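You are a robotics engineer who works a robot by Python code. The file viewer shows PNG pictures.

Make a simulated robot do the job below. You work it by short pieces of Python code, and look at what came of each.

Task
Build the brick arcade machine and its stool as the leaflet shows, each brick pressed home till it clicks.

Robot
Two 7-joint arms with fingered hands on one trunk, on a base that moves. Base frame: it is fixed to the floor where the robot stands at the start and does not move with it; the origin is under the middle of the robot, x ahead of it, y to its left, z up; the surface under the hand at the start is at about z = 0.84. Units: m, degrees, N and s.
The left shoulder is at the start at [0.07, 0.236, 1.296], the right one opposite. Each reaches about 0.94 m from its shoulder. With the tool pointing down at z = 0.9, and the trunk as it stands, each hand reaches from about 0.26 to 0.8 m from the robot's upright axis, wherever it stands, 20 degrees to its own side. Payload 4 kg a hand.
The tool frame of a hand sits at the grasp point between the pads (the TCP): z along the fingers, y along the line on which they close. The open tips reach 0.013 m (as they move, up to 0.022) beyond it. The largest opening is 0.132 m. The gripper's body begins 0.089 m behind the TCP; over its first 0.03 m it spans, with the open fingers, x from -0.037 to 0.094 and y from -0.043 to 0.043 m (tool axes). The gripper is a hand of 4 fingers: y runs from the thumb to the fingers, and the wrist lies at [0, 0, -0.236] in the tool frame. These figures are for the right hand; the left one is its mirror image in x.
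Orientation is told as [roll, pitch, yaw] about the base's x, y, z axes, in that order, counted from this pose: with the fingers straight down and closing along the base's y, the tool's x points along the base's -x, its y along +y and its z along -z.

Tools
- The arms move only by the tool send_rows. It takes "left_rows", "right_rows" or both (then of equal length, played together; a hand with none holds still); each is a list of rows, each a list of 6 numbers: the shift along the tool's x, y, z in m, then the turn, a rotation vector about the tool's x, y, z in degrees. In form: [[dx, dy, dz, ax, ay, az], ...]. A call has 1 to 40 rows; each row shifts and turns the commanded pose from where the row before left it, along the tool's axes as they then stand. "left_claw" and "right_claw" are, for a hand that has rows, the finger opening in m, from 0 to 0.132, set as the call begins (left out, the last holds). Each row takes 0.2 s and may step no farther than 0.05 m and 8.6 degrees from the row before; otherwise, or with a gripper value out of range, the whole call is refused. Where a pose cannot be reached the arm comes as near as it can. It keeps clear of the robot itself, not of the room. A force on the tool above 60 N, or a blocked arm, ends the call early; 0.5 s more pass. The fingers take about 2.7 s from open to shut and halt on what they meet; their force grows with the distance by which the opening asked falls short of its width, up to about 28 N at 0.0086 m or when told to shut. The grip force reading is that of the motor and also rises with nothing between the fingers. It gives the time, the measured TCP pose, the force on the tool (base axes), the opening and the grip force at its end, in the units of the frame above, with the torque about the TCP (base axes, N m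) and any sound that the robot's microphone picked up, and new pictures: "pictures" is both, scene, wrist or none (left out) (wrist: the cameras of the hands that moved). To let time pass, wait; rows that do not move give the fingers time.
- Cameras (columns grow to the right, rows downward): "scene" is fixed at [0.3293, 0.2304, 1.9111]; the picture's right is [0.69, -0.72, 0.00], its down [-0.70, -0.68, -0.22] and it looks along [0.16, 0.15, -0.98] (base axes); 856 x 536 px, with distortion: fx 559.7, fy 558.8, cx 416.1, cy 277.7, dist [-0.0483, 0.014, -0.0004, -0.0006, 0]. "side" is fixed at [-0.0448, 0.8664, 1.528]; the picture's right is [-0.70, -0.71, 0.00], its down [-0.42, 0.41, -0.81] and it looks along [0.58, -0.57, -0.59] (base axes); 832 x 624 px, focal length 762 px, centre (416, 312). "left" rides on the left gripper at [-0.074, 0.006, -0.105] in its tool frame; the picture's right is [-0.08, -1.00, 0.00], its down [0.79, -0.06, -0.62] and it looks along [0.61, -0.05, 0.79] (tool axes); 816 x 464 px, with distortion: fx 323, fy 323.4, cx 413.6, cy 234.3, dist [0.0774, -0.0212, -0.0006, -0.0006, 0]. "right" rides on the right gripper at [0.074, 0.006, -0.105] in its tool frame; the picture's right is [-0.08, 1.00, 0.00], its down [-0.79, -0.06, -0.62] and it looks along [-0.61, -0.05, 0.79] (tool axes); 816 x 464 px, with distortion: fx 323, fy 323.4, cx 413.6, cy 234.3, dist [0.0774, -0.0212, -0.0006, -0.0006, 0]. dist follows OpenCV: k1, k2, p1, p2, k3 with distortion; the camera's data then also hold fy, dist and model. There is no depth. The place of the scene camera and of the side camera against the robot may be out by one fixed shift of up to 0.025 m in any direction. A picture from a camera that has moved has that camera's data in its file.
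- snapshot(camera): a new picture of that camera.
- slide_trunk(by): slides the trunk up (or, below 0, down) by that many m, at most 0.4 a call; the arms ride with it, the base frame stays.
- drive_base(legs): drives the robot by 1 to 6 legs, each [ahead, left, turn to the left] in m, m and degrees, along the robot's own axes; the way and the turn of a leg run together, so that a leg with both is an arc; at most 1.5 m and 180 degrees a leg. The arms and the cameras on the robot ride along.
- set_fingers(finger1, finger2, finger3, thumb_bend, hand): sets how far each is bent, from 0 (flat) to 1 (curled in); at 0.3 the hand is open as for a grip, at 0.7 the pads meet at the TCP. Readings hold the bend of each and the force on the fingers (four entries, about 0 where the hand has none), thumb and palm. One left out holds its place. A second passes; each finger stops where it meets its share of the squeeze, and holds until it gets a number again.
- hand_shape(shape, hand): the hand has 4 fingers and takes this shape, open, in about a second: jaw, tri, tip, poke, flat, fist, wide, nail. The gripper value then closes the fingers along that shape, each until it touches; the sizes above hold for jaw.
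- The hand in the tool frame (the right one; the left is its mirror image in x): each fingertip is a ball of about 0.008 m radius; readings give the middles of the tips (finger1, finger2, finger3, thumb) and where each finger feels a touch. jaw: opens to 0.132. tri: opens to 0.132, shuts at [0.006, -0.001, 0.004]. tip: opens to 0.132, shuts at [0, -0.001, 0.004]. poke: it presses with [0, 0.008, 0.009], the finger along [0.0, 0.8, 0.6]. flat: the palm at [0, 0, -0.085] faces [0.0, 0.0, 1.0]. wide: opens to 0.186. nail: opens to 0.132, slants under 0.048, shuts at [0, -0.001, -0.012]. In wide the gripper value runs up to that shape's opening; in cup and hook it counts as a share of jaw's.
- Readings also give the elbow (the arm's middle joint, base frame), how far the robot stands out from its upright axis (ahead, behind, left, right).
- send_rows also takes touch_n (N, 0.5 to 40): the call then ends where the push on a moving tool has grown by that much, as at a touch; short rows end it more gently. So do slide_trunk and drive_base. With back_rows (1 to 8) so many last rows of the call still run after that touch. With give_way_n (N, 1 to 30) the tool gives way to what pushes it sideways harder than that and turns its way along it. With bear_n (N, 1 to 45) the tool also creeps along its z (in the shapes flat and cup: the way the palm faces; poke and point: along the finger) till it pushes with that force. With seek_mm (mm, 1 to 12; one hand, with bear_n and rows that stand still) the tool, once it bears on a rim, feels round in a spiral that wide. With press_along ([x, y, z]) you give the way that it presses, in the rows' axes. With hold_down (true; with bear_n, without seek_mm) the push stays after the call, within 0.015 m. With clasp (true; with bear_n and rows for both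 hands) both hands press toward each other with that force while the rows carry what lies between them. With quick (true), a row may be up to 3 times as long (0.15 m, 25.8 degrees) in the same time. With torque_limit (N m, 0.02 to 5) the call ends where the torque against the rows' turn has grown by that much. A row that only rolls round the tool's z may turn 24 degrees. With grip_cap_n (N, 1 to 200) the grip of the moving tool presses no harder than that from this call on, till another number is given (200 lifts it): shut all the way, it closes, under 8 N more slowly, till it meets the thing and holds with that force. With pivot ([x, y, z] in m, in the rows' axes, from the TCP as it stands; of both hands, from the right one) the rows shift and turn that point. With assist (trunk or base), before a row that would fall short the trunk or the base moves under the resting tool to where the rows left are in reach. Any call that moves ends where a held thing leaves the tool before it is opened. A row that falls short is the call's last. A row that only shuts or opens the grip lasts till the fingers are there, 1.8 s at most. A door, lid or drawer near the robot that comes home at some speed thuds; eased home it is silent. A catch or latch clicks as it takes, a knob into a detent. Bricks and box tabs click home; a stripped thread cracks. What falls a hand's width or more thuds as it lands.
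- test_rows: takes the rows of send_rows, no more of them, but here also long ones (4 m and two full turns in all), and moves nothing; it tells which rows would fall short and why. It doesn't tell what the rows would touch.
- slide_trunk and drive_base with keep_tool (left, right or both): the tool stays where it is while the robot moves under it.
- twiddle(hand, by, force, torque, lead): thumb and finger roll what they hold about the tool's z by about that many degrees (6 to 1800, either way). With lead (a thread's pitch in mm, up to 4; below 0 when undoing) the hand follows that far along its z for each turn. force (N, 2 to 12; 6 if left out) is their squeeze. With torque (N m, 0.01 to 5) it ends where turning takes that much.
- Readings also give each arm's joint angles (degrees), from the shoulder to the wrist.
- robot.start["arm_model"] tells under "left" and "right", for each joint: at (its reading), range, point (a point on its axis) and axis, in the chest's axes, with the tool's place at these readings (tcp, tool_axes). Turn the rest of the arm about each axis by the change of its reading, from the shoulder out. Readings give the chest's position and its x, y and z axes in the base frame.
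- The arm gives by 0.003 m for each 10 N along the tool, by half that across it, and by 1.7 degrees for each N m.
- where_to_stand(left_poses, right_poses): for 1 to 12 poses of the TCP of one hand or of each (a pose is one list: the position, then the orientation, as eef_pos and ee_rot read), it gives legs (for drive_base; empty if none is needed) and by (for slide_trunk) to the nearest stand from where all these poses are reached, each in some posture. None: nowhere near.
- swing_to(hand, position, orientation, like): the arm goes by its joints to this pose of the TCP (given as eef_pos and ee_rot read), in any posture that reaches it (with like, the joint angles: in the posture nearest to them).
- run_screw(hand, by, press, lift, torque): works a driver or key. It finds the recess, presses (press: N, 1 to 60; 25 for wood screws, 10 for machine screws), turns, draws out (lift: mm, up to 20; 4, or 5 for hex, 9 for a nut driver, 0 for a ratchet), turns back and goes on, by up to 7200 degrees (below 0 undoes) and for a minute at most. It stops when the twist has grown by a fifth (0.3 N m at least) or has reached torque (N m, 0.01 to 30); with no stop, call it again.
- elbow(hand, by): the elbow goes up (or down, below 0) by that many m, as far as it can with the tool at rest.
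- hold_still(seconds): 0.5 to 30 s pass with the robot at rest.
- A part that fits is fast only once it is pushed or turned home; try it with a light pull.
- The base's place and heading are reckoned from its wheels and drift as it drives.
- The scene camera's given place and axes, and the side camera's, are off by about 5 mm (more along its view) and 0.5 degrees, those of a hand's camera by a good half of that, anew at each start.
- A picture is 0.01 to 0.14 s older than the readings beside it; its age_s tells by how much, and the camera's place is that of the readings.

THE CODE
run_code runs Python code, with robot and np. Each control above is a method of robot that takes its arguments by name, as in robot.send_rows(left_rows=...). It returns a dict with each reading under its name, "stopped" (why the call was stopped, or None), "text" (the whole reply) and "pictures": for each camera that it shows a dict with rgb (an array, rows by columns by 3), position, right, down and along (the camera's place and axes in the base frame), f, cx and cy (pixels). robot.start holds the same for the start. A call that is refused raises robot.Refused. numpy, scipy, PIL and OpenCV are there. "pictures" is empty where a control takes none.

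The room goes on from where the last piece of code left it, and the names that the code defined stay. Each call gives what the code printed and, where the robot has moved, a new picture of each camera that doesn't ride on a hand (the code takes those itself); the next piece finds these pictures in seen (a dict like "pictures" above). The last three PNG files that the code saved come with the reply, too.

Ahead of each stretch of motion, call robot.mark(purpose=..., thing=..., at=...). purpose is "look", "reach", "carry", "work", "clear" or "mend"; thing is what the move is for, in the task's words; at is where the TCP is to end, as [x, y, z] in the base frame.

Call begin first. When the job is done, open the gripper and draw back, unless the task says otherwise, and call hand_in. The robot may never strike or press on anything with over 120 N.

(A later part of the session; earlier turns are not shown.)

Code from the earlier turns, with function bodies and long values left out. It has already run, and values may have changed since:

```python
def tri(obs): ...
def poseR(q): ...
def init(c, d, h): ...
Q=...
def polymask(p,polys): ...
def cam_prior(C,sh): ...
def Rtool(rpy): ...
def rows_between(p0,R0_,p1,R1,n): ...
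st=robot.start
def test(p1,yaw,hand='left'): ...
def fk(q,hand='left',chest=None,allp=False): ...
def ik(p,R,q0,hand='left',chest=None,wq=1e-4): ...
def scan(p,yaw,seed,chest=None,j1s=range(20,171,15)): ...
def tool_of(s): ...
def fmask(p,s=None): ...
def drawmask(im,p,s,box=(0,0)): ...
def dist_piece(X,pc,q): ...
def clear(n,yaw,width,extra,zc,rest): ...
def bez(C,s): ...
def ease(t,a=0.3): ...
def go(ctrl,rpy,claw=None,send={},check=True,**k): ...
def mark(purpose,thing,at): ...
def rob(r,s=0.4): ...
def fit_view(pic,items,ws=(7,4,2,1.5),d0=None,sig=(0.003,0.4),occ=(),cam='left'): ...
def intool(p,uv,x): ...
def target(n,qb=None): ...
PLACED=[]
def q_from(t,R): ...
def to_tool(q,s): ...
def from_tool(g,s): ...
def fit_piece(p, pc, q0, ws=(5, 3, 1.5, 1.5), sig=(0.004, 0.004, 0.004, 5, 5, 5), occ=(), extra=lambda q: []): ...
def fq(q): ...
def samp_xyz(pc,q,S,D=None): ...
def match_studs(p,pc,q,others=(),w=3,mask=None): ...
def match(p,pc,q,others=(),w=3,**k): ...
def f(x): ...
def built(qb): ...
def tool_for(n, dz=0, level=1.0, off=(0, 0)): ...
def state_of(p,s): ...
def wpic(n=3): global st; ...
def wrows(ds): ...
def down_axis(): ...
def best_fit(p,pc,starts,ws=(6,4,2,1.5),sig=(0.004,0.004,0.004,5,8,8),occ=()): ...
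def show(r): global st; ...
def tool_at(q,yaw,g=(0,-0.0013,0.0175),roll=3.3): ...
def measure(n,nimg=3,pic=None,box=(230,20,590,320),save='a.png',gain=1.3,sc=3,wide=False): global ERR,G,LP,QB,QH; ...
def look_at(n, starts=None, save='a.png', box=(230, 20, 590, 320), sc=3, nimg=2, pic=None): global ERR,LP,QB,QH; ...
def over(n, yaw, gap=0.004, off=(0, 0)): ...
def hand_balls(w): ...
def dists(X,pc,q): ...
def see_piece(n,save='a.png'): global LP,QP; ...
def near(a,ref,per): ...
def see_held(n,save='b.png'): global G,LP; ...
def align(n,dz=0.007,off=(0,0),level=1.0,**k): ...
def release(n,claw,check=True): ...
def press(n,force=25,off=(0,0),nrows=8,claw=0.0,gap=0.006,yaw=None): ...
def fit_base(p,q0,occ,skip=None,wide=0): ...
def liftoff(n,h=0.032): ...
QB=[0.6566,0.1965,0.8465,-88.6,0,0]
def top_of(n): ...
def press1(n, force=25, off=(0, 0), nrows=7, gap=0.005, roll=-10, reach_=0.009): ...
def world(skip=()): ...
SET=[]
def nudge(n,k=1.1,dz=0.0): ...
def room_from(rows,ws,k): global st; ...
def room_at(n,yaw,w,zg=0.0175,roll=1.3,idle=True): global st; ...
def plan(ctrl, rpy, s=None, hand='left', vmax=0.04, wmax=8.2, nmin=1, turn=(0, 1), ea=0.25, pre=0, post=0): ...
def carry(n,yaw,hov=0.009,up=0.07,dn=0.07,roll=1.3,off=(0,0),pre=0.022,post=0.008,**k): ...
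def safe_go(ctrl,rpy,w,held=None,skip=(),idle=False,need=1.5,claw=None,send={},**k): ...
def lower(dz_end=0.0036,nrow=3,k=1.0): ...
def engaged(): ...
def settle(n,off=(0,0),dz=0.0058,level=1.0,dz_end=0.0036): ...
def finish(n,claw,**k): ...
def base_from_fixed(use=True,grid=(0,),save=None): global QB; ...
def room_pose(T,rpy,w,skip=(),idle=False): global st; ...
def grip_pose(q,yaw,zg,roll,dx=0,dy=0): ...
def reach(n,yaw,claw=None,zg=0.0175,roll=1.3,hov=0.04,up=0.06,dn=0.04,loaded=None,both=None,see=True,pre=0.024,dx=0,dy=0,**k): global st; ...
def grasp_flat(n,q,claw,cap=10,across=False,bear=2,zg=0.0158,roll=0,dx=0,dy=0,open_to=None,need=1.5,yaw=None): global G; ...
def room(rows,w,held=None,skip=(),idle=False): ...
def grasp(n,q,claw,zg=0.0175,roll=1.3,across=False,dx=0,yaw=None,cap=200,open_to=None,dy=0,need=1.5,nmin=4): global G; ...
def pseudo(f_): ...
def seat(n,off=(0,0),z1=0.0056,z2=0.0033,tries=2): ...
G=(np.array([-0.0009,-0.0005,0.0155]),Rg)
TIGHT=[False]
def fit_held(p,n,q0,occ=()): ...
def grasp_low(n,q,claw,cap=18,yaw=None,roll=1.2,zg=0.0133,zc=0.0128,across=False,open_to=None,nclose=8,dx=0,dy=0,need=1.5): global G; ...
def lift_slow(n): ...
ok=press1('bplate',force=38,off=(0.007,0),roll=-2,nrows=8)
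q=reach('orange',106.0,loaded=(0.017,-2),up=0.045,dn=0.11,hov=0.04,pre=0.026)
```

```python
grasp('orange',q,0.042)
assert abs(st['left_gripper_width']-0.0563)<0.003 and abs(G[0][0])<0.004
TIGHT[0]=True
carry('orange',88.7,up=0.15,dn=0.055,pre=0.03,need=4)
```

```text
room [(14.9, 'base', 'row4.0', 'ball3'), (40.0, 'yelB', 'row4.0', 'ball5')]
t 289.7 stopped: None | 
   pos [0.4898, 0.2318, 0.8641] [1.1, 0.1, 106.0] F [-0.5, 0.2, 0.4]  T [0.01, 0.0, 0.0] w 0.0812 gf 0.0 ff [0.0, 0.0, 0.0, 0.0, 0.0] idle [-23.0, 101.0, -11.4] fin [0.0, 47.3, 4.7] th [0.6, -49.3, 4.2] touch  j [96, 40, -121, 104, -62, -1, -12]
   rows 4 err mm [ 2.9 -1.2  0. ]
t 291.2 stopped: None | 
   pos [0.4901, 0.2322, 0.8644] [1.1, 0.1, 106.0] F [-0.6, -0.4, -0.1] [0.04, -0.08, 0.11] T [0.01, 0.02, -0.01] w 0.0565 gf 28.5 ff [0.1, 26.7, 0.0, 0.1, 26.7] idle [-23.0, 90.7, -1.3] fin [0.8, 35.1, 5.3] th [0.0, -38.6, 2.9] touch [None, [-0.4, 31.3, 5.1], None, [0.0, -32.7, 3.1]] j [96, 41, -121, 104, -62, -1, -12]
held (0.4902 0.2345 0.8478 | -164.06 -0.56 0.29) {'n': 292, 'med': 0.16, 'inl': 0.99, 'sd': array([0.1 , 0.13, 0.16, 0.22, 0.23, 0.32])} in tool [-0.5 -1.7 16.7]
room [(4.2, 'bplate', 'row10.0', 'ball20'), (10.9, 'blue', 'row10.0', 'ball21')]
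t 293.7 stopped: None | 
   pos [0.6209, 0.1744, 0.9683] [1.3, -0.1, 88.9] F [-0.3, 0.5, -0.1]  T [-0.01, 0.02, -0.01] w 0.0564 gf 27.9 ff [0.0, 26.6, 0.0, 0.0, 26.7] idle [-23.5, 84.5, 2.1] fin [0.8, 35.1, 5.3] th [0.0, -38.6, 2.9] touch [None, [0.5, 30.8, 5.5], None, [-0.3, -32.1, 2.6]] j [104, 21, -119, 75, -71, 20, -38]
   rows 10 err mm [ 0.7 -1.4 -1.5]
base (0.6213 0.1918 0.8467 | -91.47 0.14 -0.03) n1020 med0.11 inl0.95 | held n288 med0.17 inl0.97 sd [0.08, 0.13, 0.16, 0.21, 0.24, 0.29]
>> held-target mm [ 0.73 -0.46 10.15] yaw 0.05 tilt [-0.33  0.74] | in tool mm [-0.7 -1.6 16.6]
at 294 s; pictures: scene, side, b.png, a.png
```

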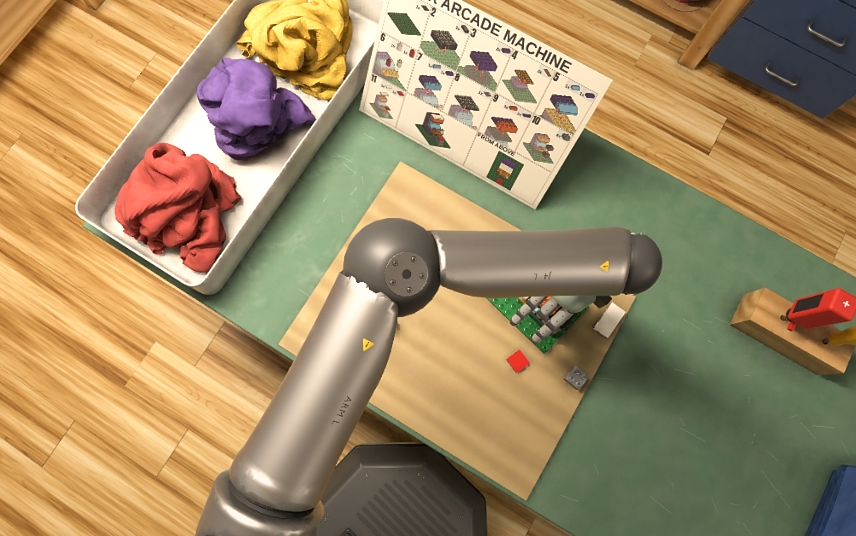

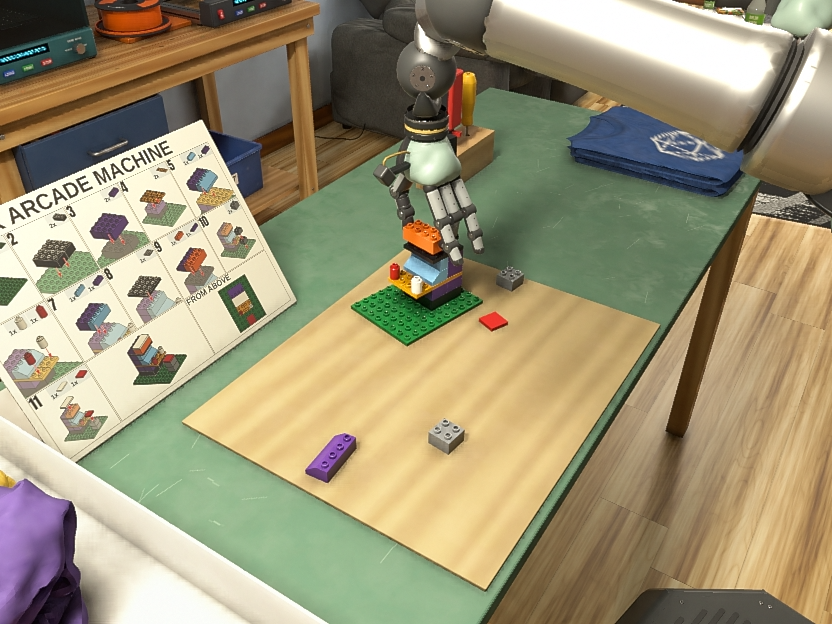

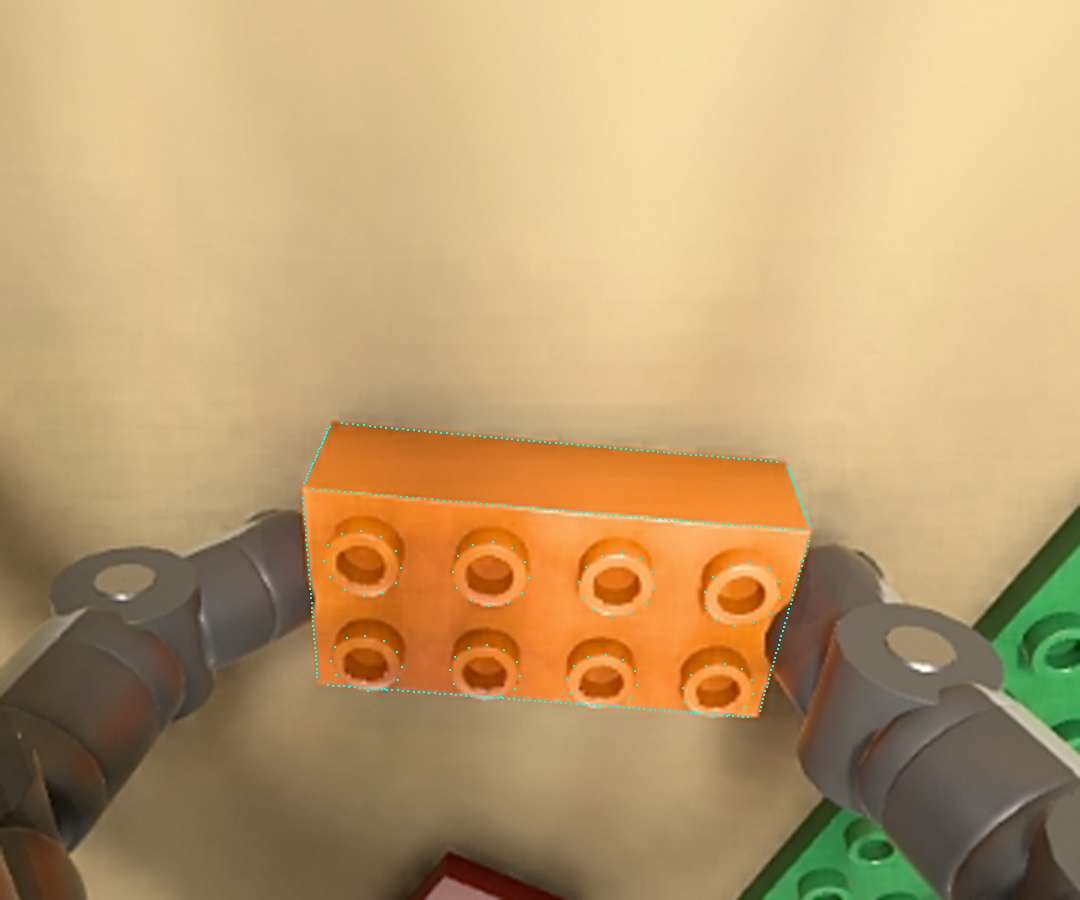

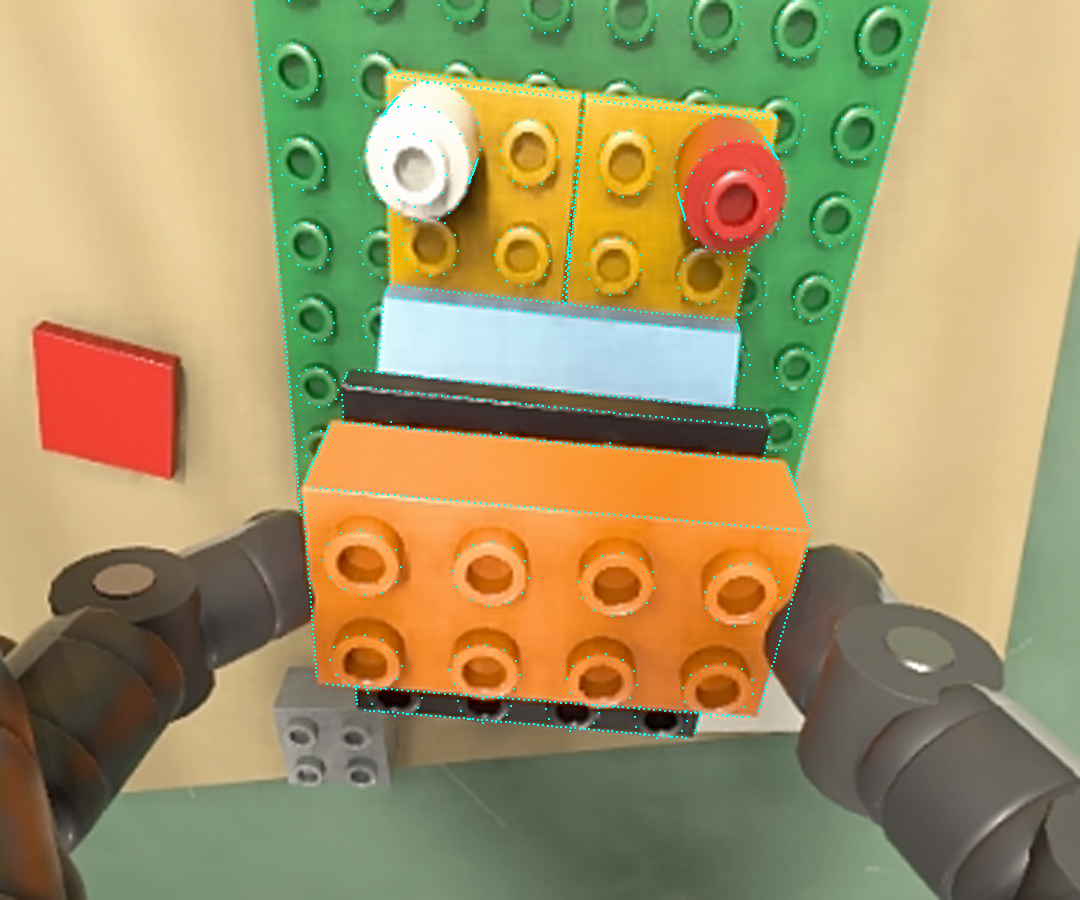

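```python
if seat('orange'): finish('orange',0.078,roll=-2,off=(0,-0.0005))
```

```text
t 294.5 stopped: None | 
   pos [0.6196, 0.1758, 0.9652] [1.3, -0.1, 88.9] F [-0.2, -0.5, 0.2]  T [0.02, 0.01, -0.03] w 0.0564 gf 27.7 ff [0.1, 26.8, 0.0, 0.0, 26.7] idle [-23.5, 84.5, 2.1] fin [0.8, 35.1, 5.3] th [0.0, -38.6, 2.9] touch [None, [0.0, 30.8, 4.8], None, [-0.3, -32.7, 3.0]] j [104, 21, -119, 75, -70, 19, -37]
base (0.6209 0.1923 0.8466 | -91.48 0.11 0.04) n1088 med0.13 inl0.95 | held n289 med0.17 inl0.98 sd [0.08, 0.13, 0.16, 0.21, 0.24, 0.29]
>> held-target mm [-0.36  0.26  5.38] yaw 0.04 tilt [-0.38  0.77] | in tool mm [-0.7 -1.6 16.6]
t 295.4 stopped: None | 
   pos [0.6209, 0.1746, 0.9633] [1.3, -0.1, 88.9] F [-0.5, 0.7, 2.2]  T [0.01, -0.01, -0.02] w 0.0564 gf 28.2 ff [0.1, 27.7, 0.1, 0.0, 27.1] idle [-23.5, 84.5, 2.1] fin [0.8, 35.1, 5.3] th [0.0, -38.6, 2.9] touch [None, [0.5, 30.7, 5.3], None, [0.5, -33.1, 3.5]] j [104, 21, -119, 75, -70, 19, -38]
base (0.6216 0.1918 0.8468 | -91.38 0.03 -0.03) n1089 med0.12 inl0.95 | held n291 med0.17 inl0.97 sd [0.08, 0.13, 0.16, 0.21, 0.23, 0.29]
>> held-target mm [0.02 0.02 3.84] yaw -0.03 tilt [-0.21  0.61] | in tool mm [-0.8 -1.4 16.4]
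engaged True
t 297.1 stopped: None | 
   pos [0.6197, 0.1755, 0.9614] [1.3, -0.1, 88.9] F [-0.4, 0.2, 0.5] [-0.12, 0.13, 0.77] T [0.05, 0.0, 0.0] w 0.0787 gf 0.0 ff [0.1, 0.1, 0.0, 0.0, 0.0] idle [-22.6, 98.8, -9.5] fin [0.0, 46.7, 4.9] th [-0.1, -48.6, 2.9] touch  j [104, 21, -120, 75, -70, 19, -38]
base (0.6209 0.1919 0.8472 | -91.41 -0.03 0.03) n1067 med0.11 inl0.99 | piece n340 med0.16 inl0.98 sd [0.07, 0.12, 0.12, 0.2, 0.23, 0.29]
>> piece-target mm [ 0.   -0.08  3.66] ang [-0.05 -0.16  0.24] in tool [-0.2 -1.4 15.8]
room [(5.5, 'orange', 'row6.0', 'ball0'), (10.2, 'bplate', 'row0.2', 'ball3')]
t 299.5 stopped: None | 
   pos [0.6683, 0.1735, 0.9894] [-1.6, 0.2, 88.9] F [-0.3, 0.9, 0.0]  T [-0.02, 0.02, 0.05] w 0.0788 gf 0.1 ff [0.0, 0.0, 0.0, 0.1, 0.1] idle [-23.3, 101.8, -11.9] fin [0.0, 46.7, 4.9] th [-0.1, -48.6, 2.9] touch  j [105, 16, -120, 64, -71, 23, -43]
   rows 6 err mm [ 1.2 -1.2 -1.4]
t 301.1 stopped: None | 
   pos [0.6681, 0.1753, 0.9758] [-0.3, 0.3, 88.9] F [1.2, 3.1, 23.0] [0.84, 1.42, 12.26] T [0.05, 1.11, -0.1] w 0.0771 gf 0.0 ff [0.0, 24.1, 0.1, 0.0, 0.0] idle [-23.3, 101.8, -11.9] fin [-0.1, 47.1, 3.5] th [-0.1, -48.6, 2.9] touch [None, [-1.4, 48.4, 12.2], None, None] j [103, 15, -122, 60, -70, 24, -45]
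base (0.6216 0.1912 0.8460 | -91.43 -0.02 -0.00) n1060 med0.13 inl0.94 | piece n261 med0.18 inl0.93 sd [0.11, 0.15, 0.21, 0.17, 0.33, 0.26]
>> piece-target mm [ 0.09 -0.06  1.71] ang [ 0.18 -0.29 -2.77] in tool [-0.3 46.4 31.2]
click False
['blackB', 'blackA', 'purB', 'purA', 'yelA', 'yelB', 'purC', 'bslope', 'red', 'white', 'purD', 'blue', 'bplate']
at 301 s; pictures: scene, side, b.png, a.png
```

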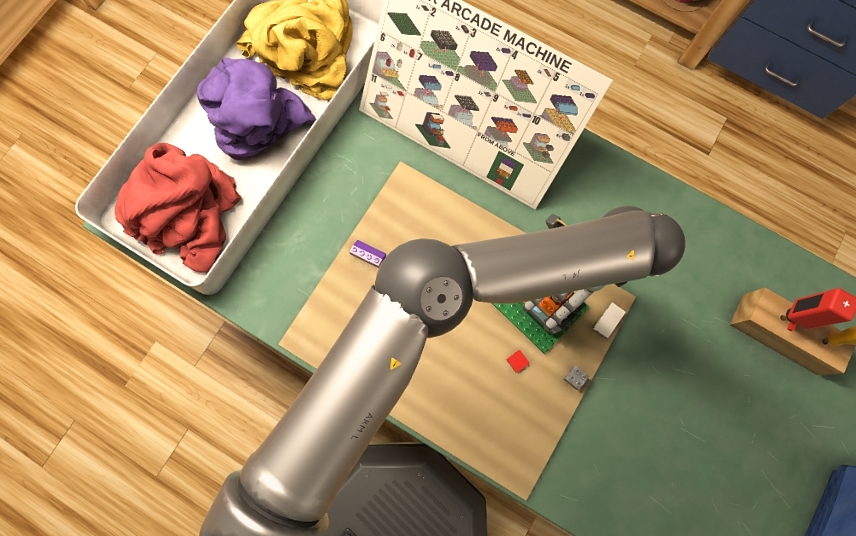

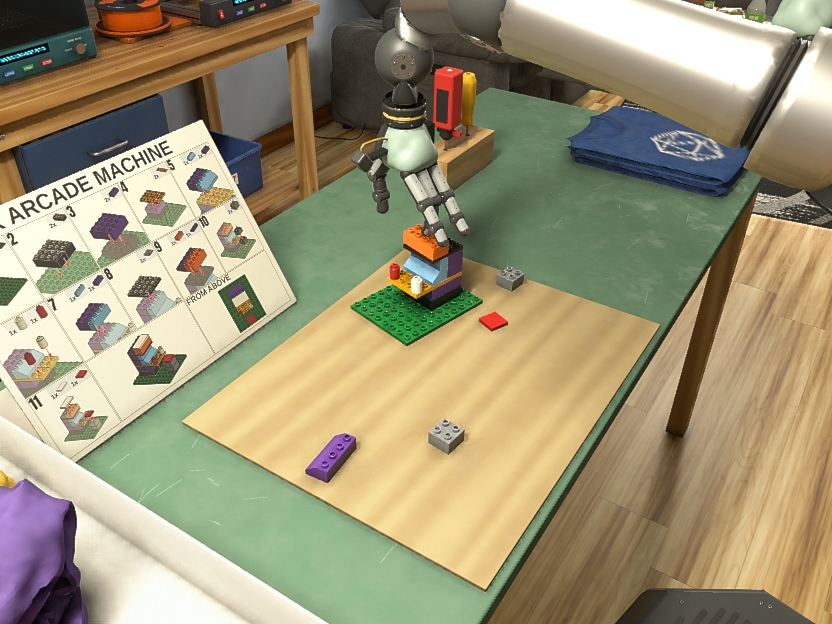

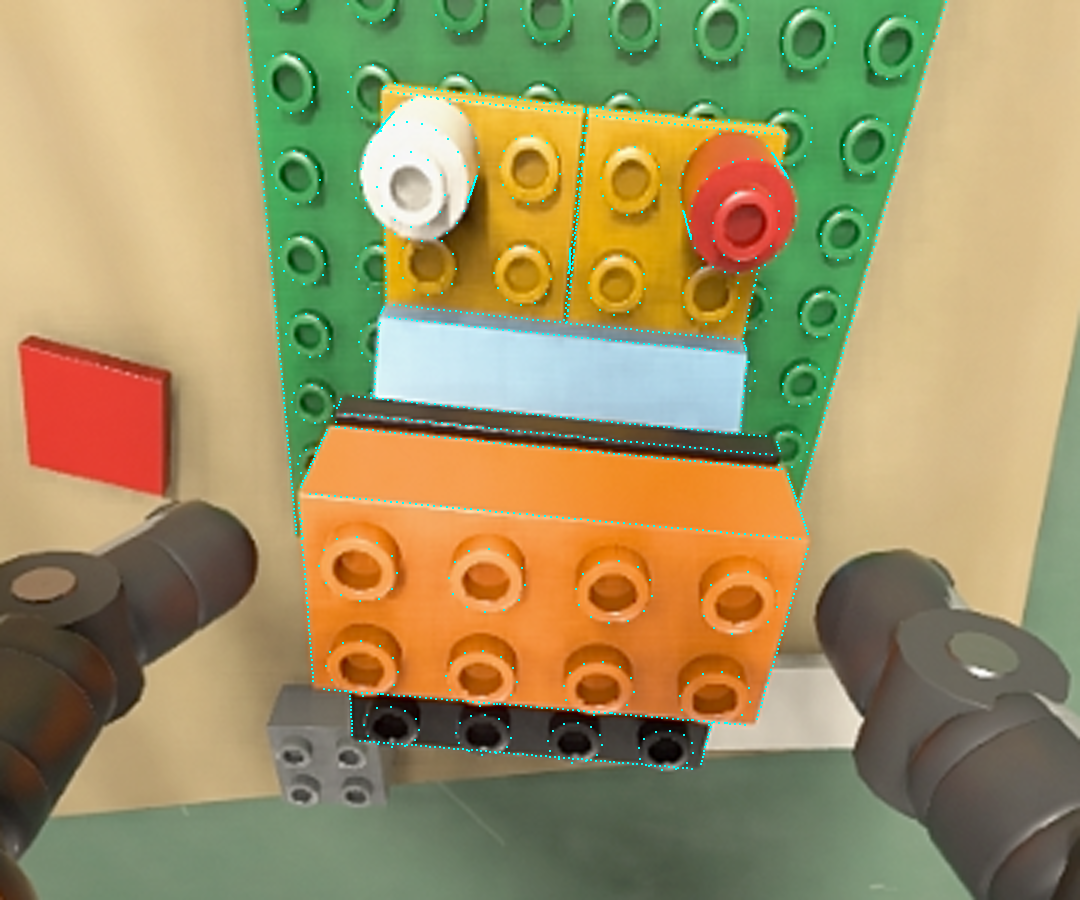

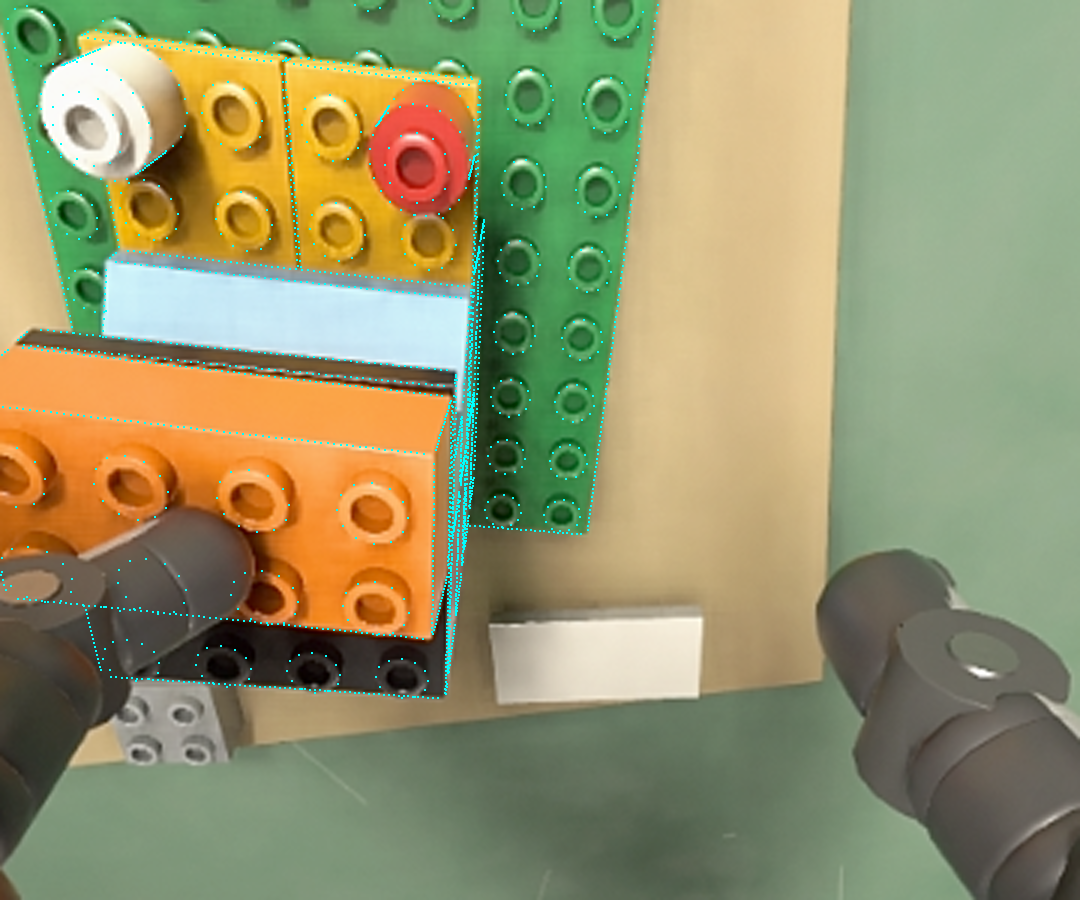

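```python
r=show(robot.send_rows(left_rows=[[0]*6]*4,bear_n=33,press_along=down_axis()))
look_at('orange')
```

```text
t 302.1 stopped: None | heard: click
   pos [0.6669, 0.1745, 0.9745] [0.2, 0.4, 88.9] F [3.9, 5.2, 33.9] [2.56, 4.15, 29.79] T [0.07, 1.62, -0.24] w 0.077 gf 0.1 ff [0.1, 36.7, 0.0, 0.0, 0.0] idle [-23.3, 101.8, -11.9] fin [0.1, 46.4, 5.3] th [-0.1, -48.6, 2.9] touch [None, [-0.9, 48.3, 12.6], None, None] j [102, 14, -122, 58, -71, 26, -46]
base (0.6217 0.1923 0.8472 | -91.46 -0.02 -0.01) n1144 med0.14 inl0.92 | piece n253 med0.18 inl0.89 sd [0.12, 0.15, 0.22, 0.18, 0.35, 0.27]
>> piece-target mm [-0.06  0.03 -0.07] ang [ 0.27  0.2  -0.04] in tool [-0.5 46.2 32.2]
at 302 s; pictures: scene, side, a.png
```

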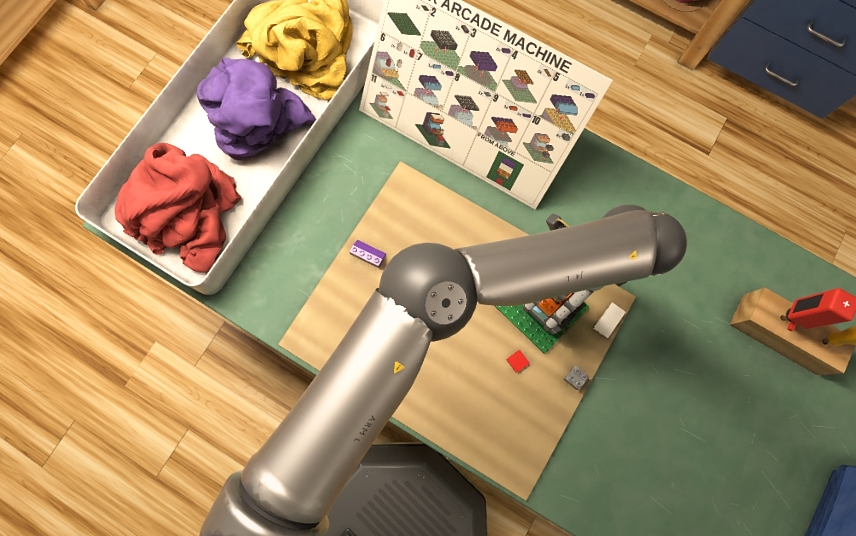

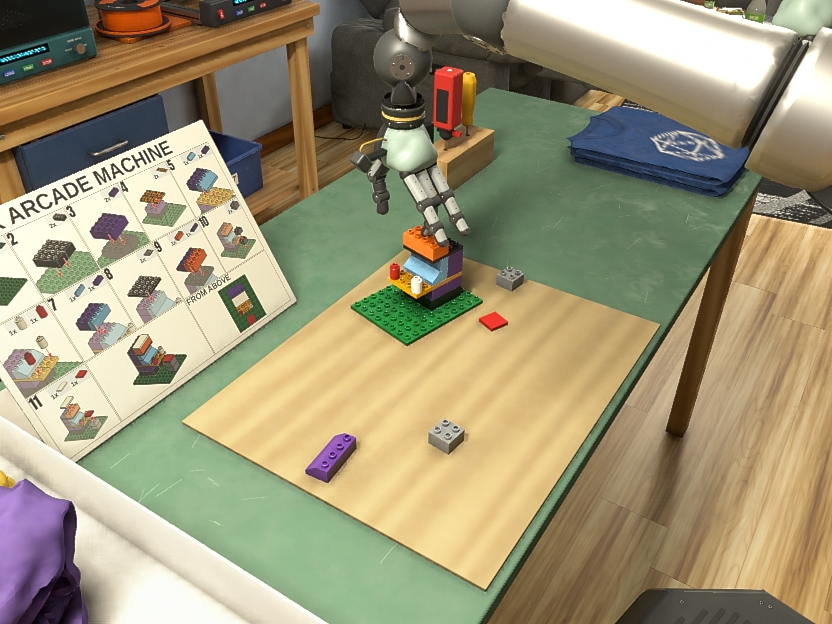

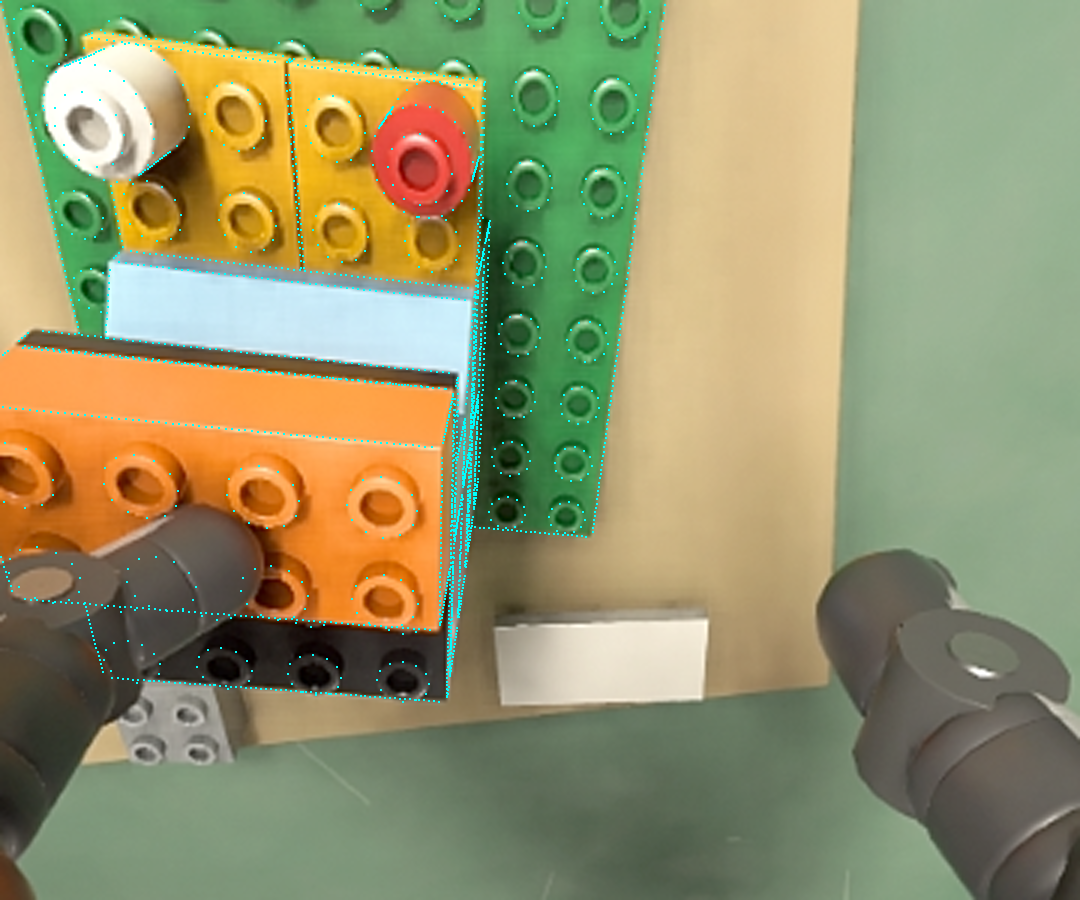

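```python
PLACED.append('orange'); TIGHT[0]=False
print('piece y axis in tool',Rtool([0,0,197.45]).T@poseR(Q['pslope'])[:,1],'at target',Rtool([0,0,88.6]).T@poseR(target('pslope',QB))[:,1],room_at('pslope',197.45,0.078))
q=reach('pslope',197.45,loaded=(0.013,-2),up=0.04,dn=0.07,hov=0.04,pre=0.026,dx=-0.003)
base_from_fixed()
```

```text
piece y axis in tool [-1.  0.  0.] at target [-1.     -0.0011  0.0004] [(np.float64(56.3), 'greyA', 'row0.2', 'ball16'), (np.float64(127.1), 'base', 'row0.2', 'ball9'), (np.float64(182.7), 'yelB', 'row0.2', 'ball9')]
room after row 3 [(16.6, 'orange', 'row0.2', 'ball0'), (23.7, 'pslope', 'row19.0', 'ball3')]
t 307.6 stopped: None | 
   pos [0.4601, 0.4857, 0.899] [1.5, -0.4, -162.6] F [-0.5, 0.0, 0.6]  T [0.03, -0.03, 0.01] w 0.0794 gf 0.1 ff [0.0, 0.0, 0.0, 0.0, 0.0] idle [-23.3, 101.8, -11.9] fin [-0.1, 46.7, 5.0] th [-0.1, -48.6, 2.9] touch  j [99, 74, -117, 96, -71, 2, 39]
   rows 22 err mm [-0.7 -3.9 -4.8]
piece pslope (0.4631 0.4906 0.8474 | 107.37 0.04 -0.05) moved mm [-0.5  0.   1. ] yaw -0.08 {'n': 257, 'med': 0.11, 'inl': 1.0, 'sd': array([0.15, 0.1 , 0.28, 0.17, 0.14, 0.13])}
   scene (0.6197 0.1906 0.8468 | -91.41) 299 0.93 0.15
   side (0.6194 0.1909 0.8468 | -91.60) 184 0.91 0.14
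   work moved mm [-2.  -1.7] deg 0.1
at 308 s; pictures: scene, side, a.png
```

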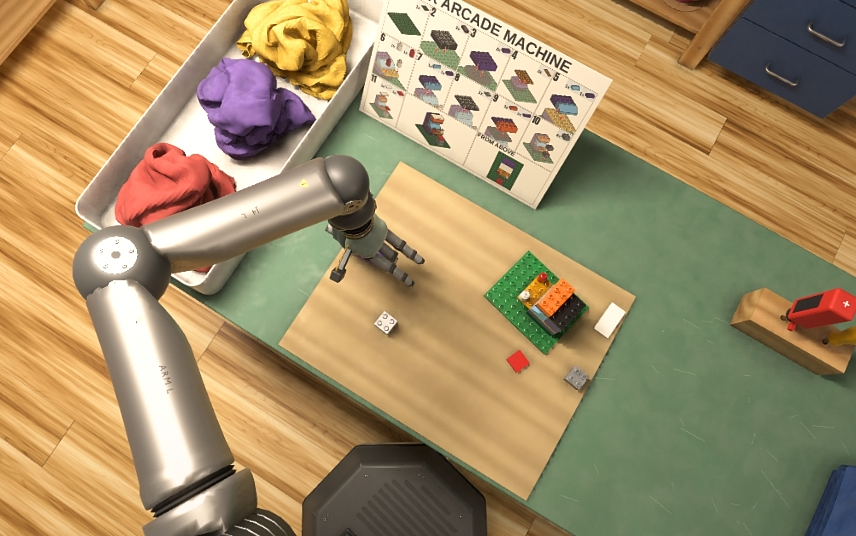

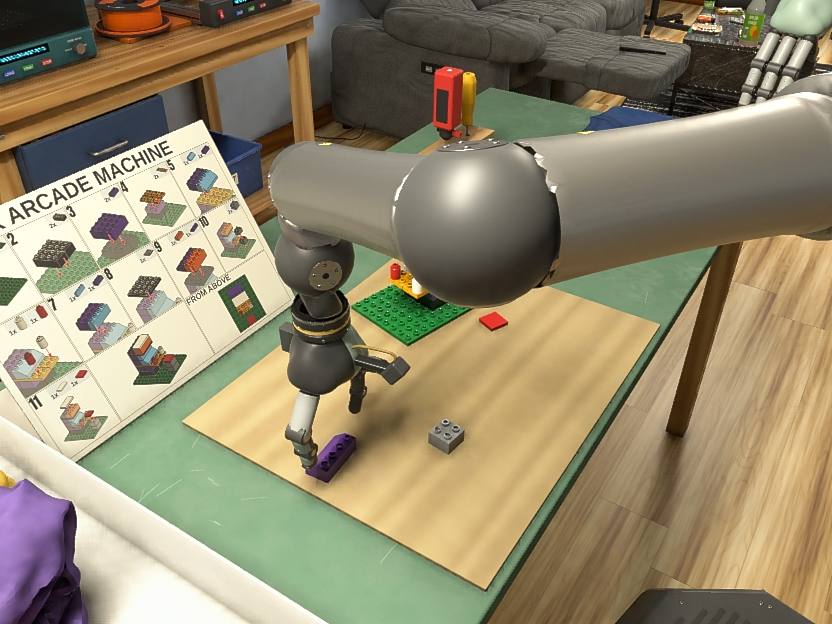

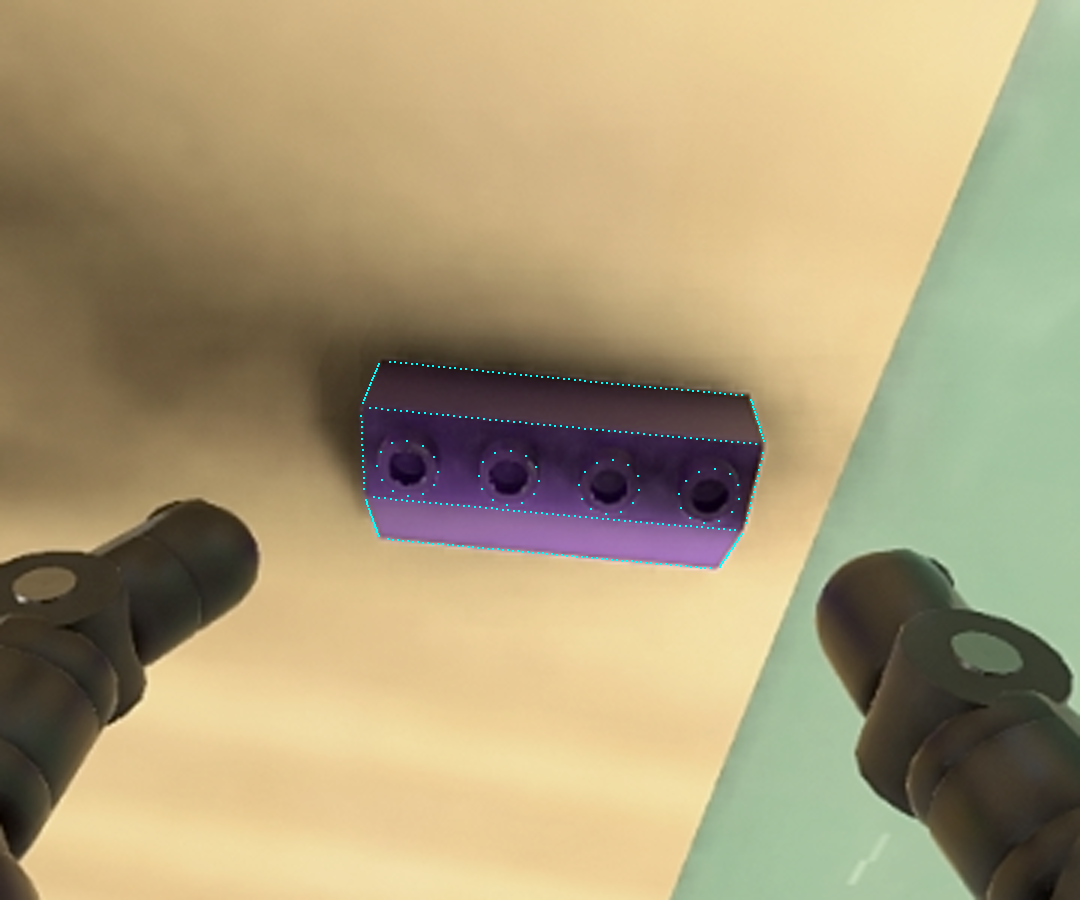

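```python
grasp('pslope',q,0.042,dx=-0.003)
assert abs(st['left_gripper_width']-0.0563)<0.003 and abs(G[0][0]-0.003)<0.004
TIGHT[0]=True
carry('pslope',88.6,up=0.15,dn=0.085,pre=0.024,post=0.02,off=(0,-0.005),need=3.5)
```

```text
room [(55.9, 'greyA', 'row4.0', 'ball7'), (128.9, 'base', 'row4.0', 'ball9')]
t 308.8 stopped: None | 
   pos [0.4621, 0.4899, 0.8634] [1.2, 0.0, -162.6] F [0.4, 0.7, 0.4]  T [0.03, -0.01, -0.04] w 0.0794 gf 0.0 ff [0.0, 0.1, 0.0, 0.0, 0.1] idle [-23.3, 101.8, -11.9] fin [-0.1, 46.7, 5.0] th [-0.1, -48.6, 2.9] touch  j [94, 72, -118, 93, -65, 1, 38]
   rows 4 err mm [ 1.8  0.3 -1.5]
t 310.3 stopped: None | 
   pos [0.4619, 0.49, 0.8636] [1.2, 0.0, -162.6] F [-0.3, -0.1, -0.1] [-0.05, -0.03, 0.24] T [0.01, -0.03, 0.04] w 0.0563 gf 27.5 ff [0.0, 28.1, 0.0, 0.0, 28.0] idle [-23.2, 91.5, -3.2] fin [0.3, 34.8, 5.3] th [-0.3, -38.9, 2.8] touch [None, [-0.3, 30.8, 5.0], None, [0.2, -32.7, 2.7]] j [94, 72, -118, 93, -65, 1, 38]
held (0.4626 0.4910 0.8479 | 107.30 -0.46 -0.30) {'n': 251, 'med': 0.14, 'inl': 0.95, 'sd': array([0.17, 0.13, 0.24, 0.26, 0.3 , 0.19])} in tool [ 1.4 -1.3 16.6]
room [(4.4, 'bplate', 'row25.0', 'ball34'), (5.5, 'orange', 'row22.5', 'ball22')]
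t 316.4 stopped: None | 
   pos [0.6187, 0.1385, 0.9694] [1.4, -0.3, 88.8] F [-0.5, -0.6, 0.1]  T [0.01, 0.0, -0.01] w 0.0563 gf 27.7 ff [0.0, 27.6, 0.0, 0.0, 27.7] idle [-23.0, 78.6, 4.4] fin [0.3, 34.8, 5.3] th [-0.3, -38.9, 2.8] touch [None, [0.0, 30.8, 4.9], None, [-0.7, -32.6, 2.7]] j [106, 16, -123, 75, -67, 23, -32]
   rows 25 err mm [ 0.  -0.5  0.5]
base (0.6211 0.1920 0.8472 | -91.47 0.06 -0.07) n743 med0.11 inl1.00 | held n255 med0.17 inl0.96 sd [0.1, 0.15, 0.2, 0.22, 0.16, 0.3]
>> held-target mm [-0.35 -5.28  9.89] yaw 0.12 tilt [-0.43  0.52] | in tool mm [ 1.6 -1.4 16.9]
at 316 s; pictures: scene, side, b.png, a.png
```

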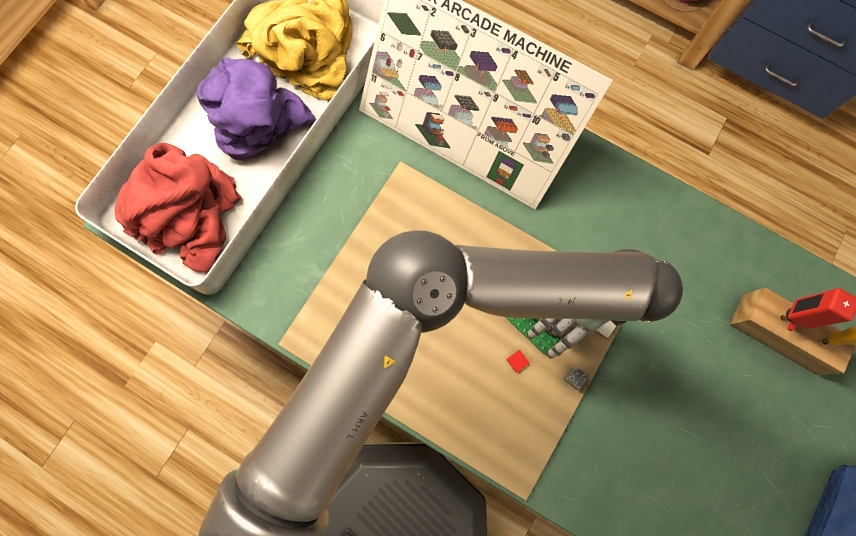

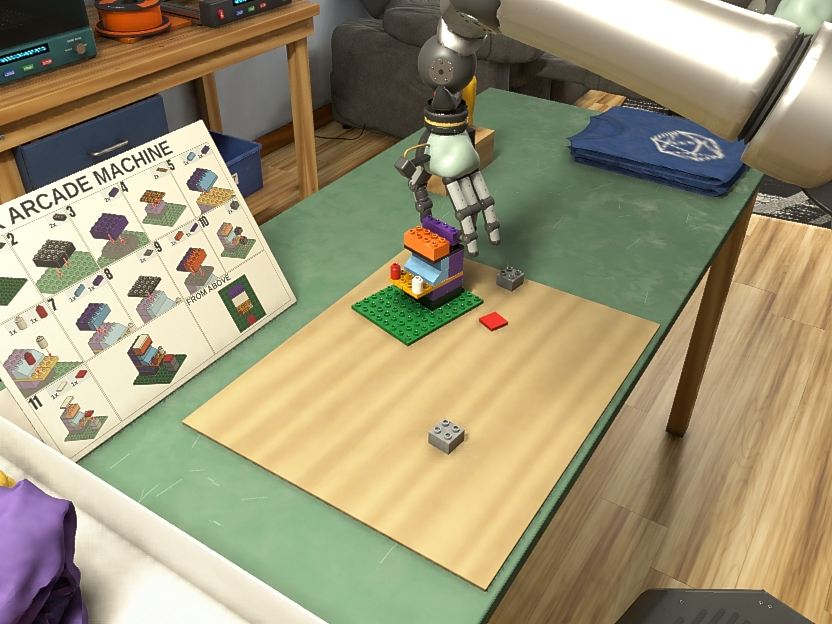

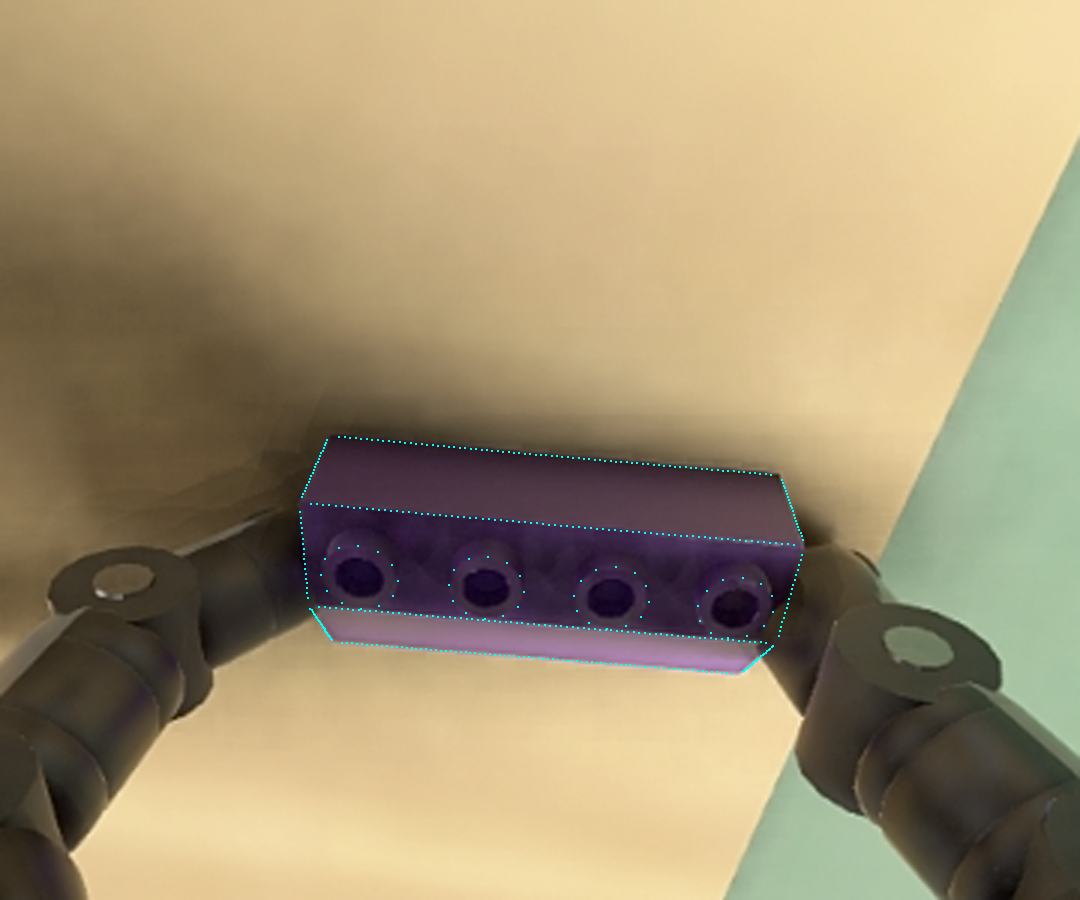

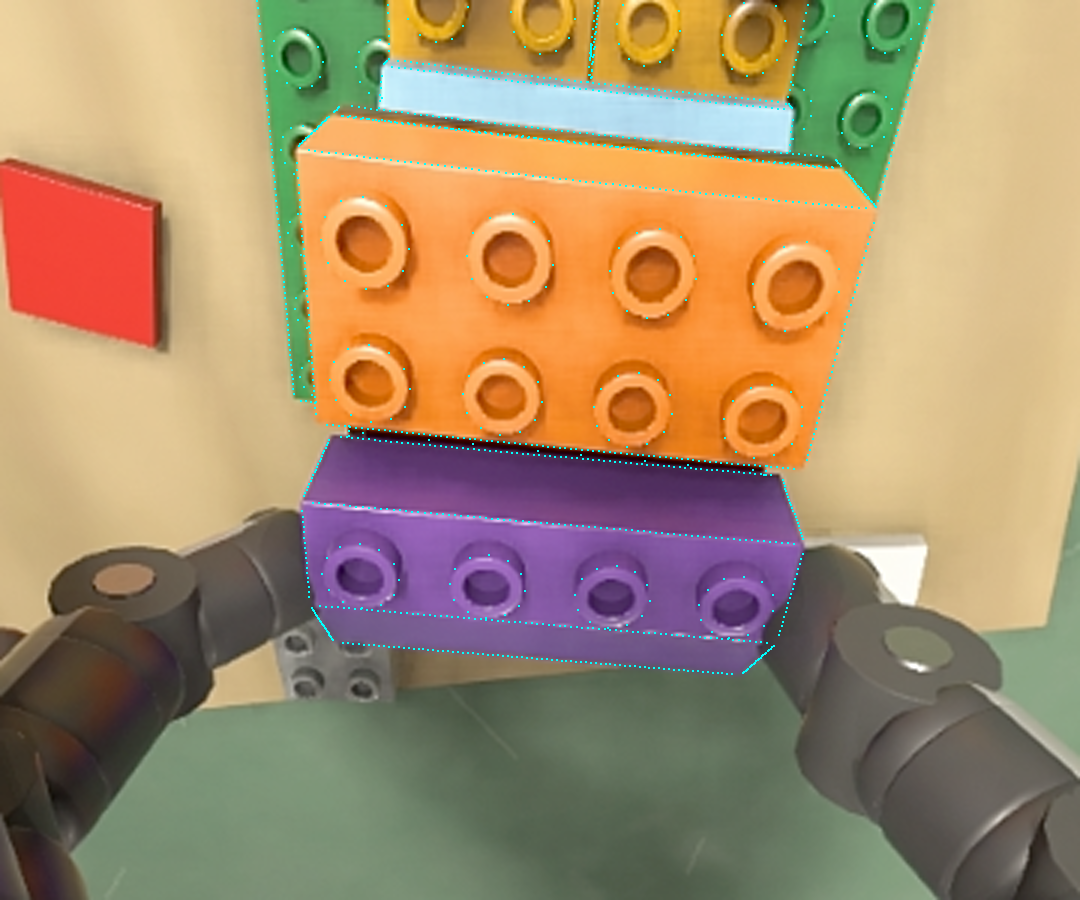

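```python
seat('pslope',off=(0,-0.0003))
```

```text
t 317.5 stopped: None | 
   pos [0.6185, 0.1442, 0.9646] [1.4, -0.3, 88.8] F [-0.2, 0.4, 0.3]  T [0.01, 0.0, 0.0] w 0.0563 gf 28.7 ff [0.0, 27.6, 0.0, 0.1, 27.7] idle [-23.0, 78.6, 4.4] fin [0.3, 34.8, 5.3] th [-0.3, -38.9, 2.8] touch [None, [0.3, 31.1, 4.7], None, [0.4, -33.2, 2.5]] j [106, 16, -123, 75, -66, 23, -33]
base (0.6202 0.1916 0.8466 | -91.43 -0.03 0.08) n827 med0.11 inl0.99 | held n217 med0.16 inl0.95 sd [0.1, 0.2, 0.25, 0.23, 0.18, 0.29]
>> held-target mm [-0.33 -0.54  4.39] yaw 0.14 tilt [-0.51  0.62] | in tool mm [ 1.8 -1.4 17. ]
t 318.5 stopped: None | 
   pos [0.6188, 0.1446, 0.9641] [1.4, -0.3, 88.8] F [0.6, -0.7, 0.2]  T [0.0, 0.01, -0.01] w 0.0563 gf 28.2 ff [0.0, 27.4, 0.1, 0.0, 27.9] idle [-23.0, 78.6, 4.4] fin [0.3, 34.8, 5.3] th [-0.3, -38.9, 2.8] touch [None, [0.1, 30.3, 4.2], None, [0.8, -33.0, 3.1]] j [106, 16, -123, 75, -66, 23, -33]
base (0.6204 0.1911 0.8480 | -91.37 0.01 -0.05) n832 med0.12 inl0.98 | held n224 med0.16 inl0.94 sd [0.11, 0.21, 0.27, 0.24, 0.18, 0.31]
>> held-target mm [-0.06 -0.29  3.81] yaw 0.03 tilt [-0.6   0.61] | in tool mm [ 1.8 -1.4 17. ]
engaged True
at 318 s; pictures: scene, side, a.png
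```

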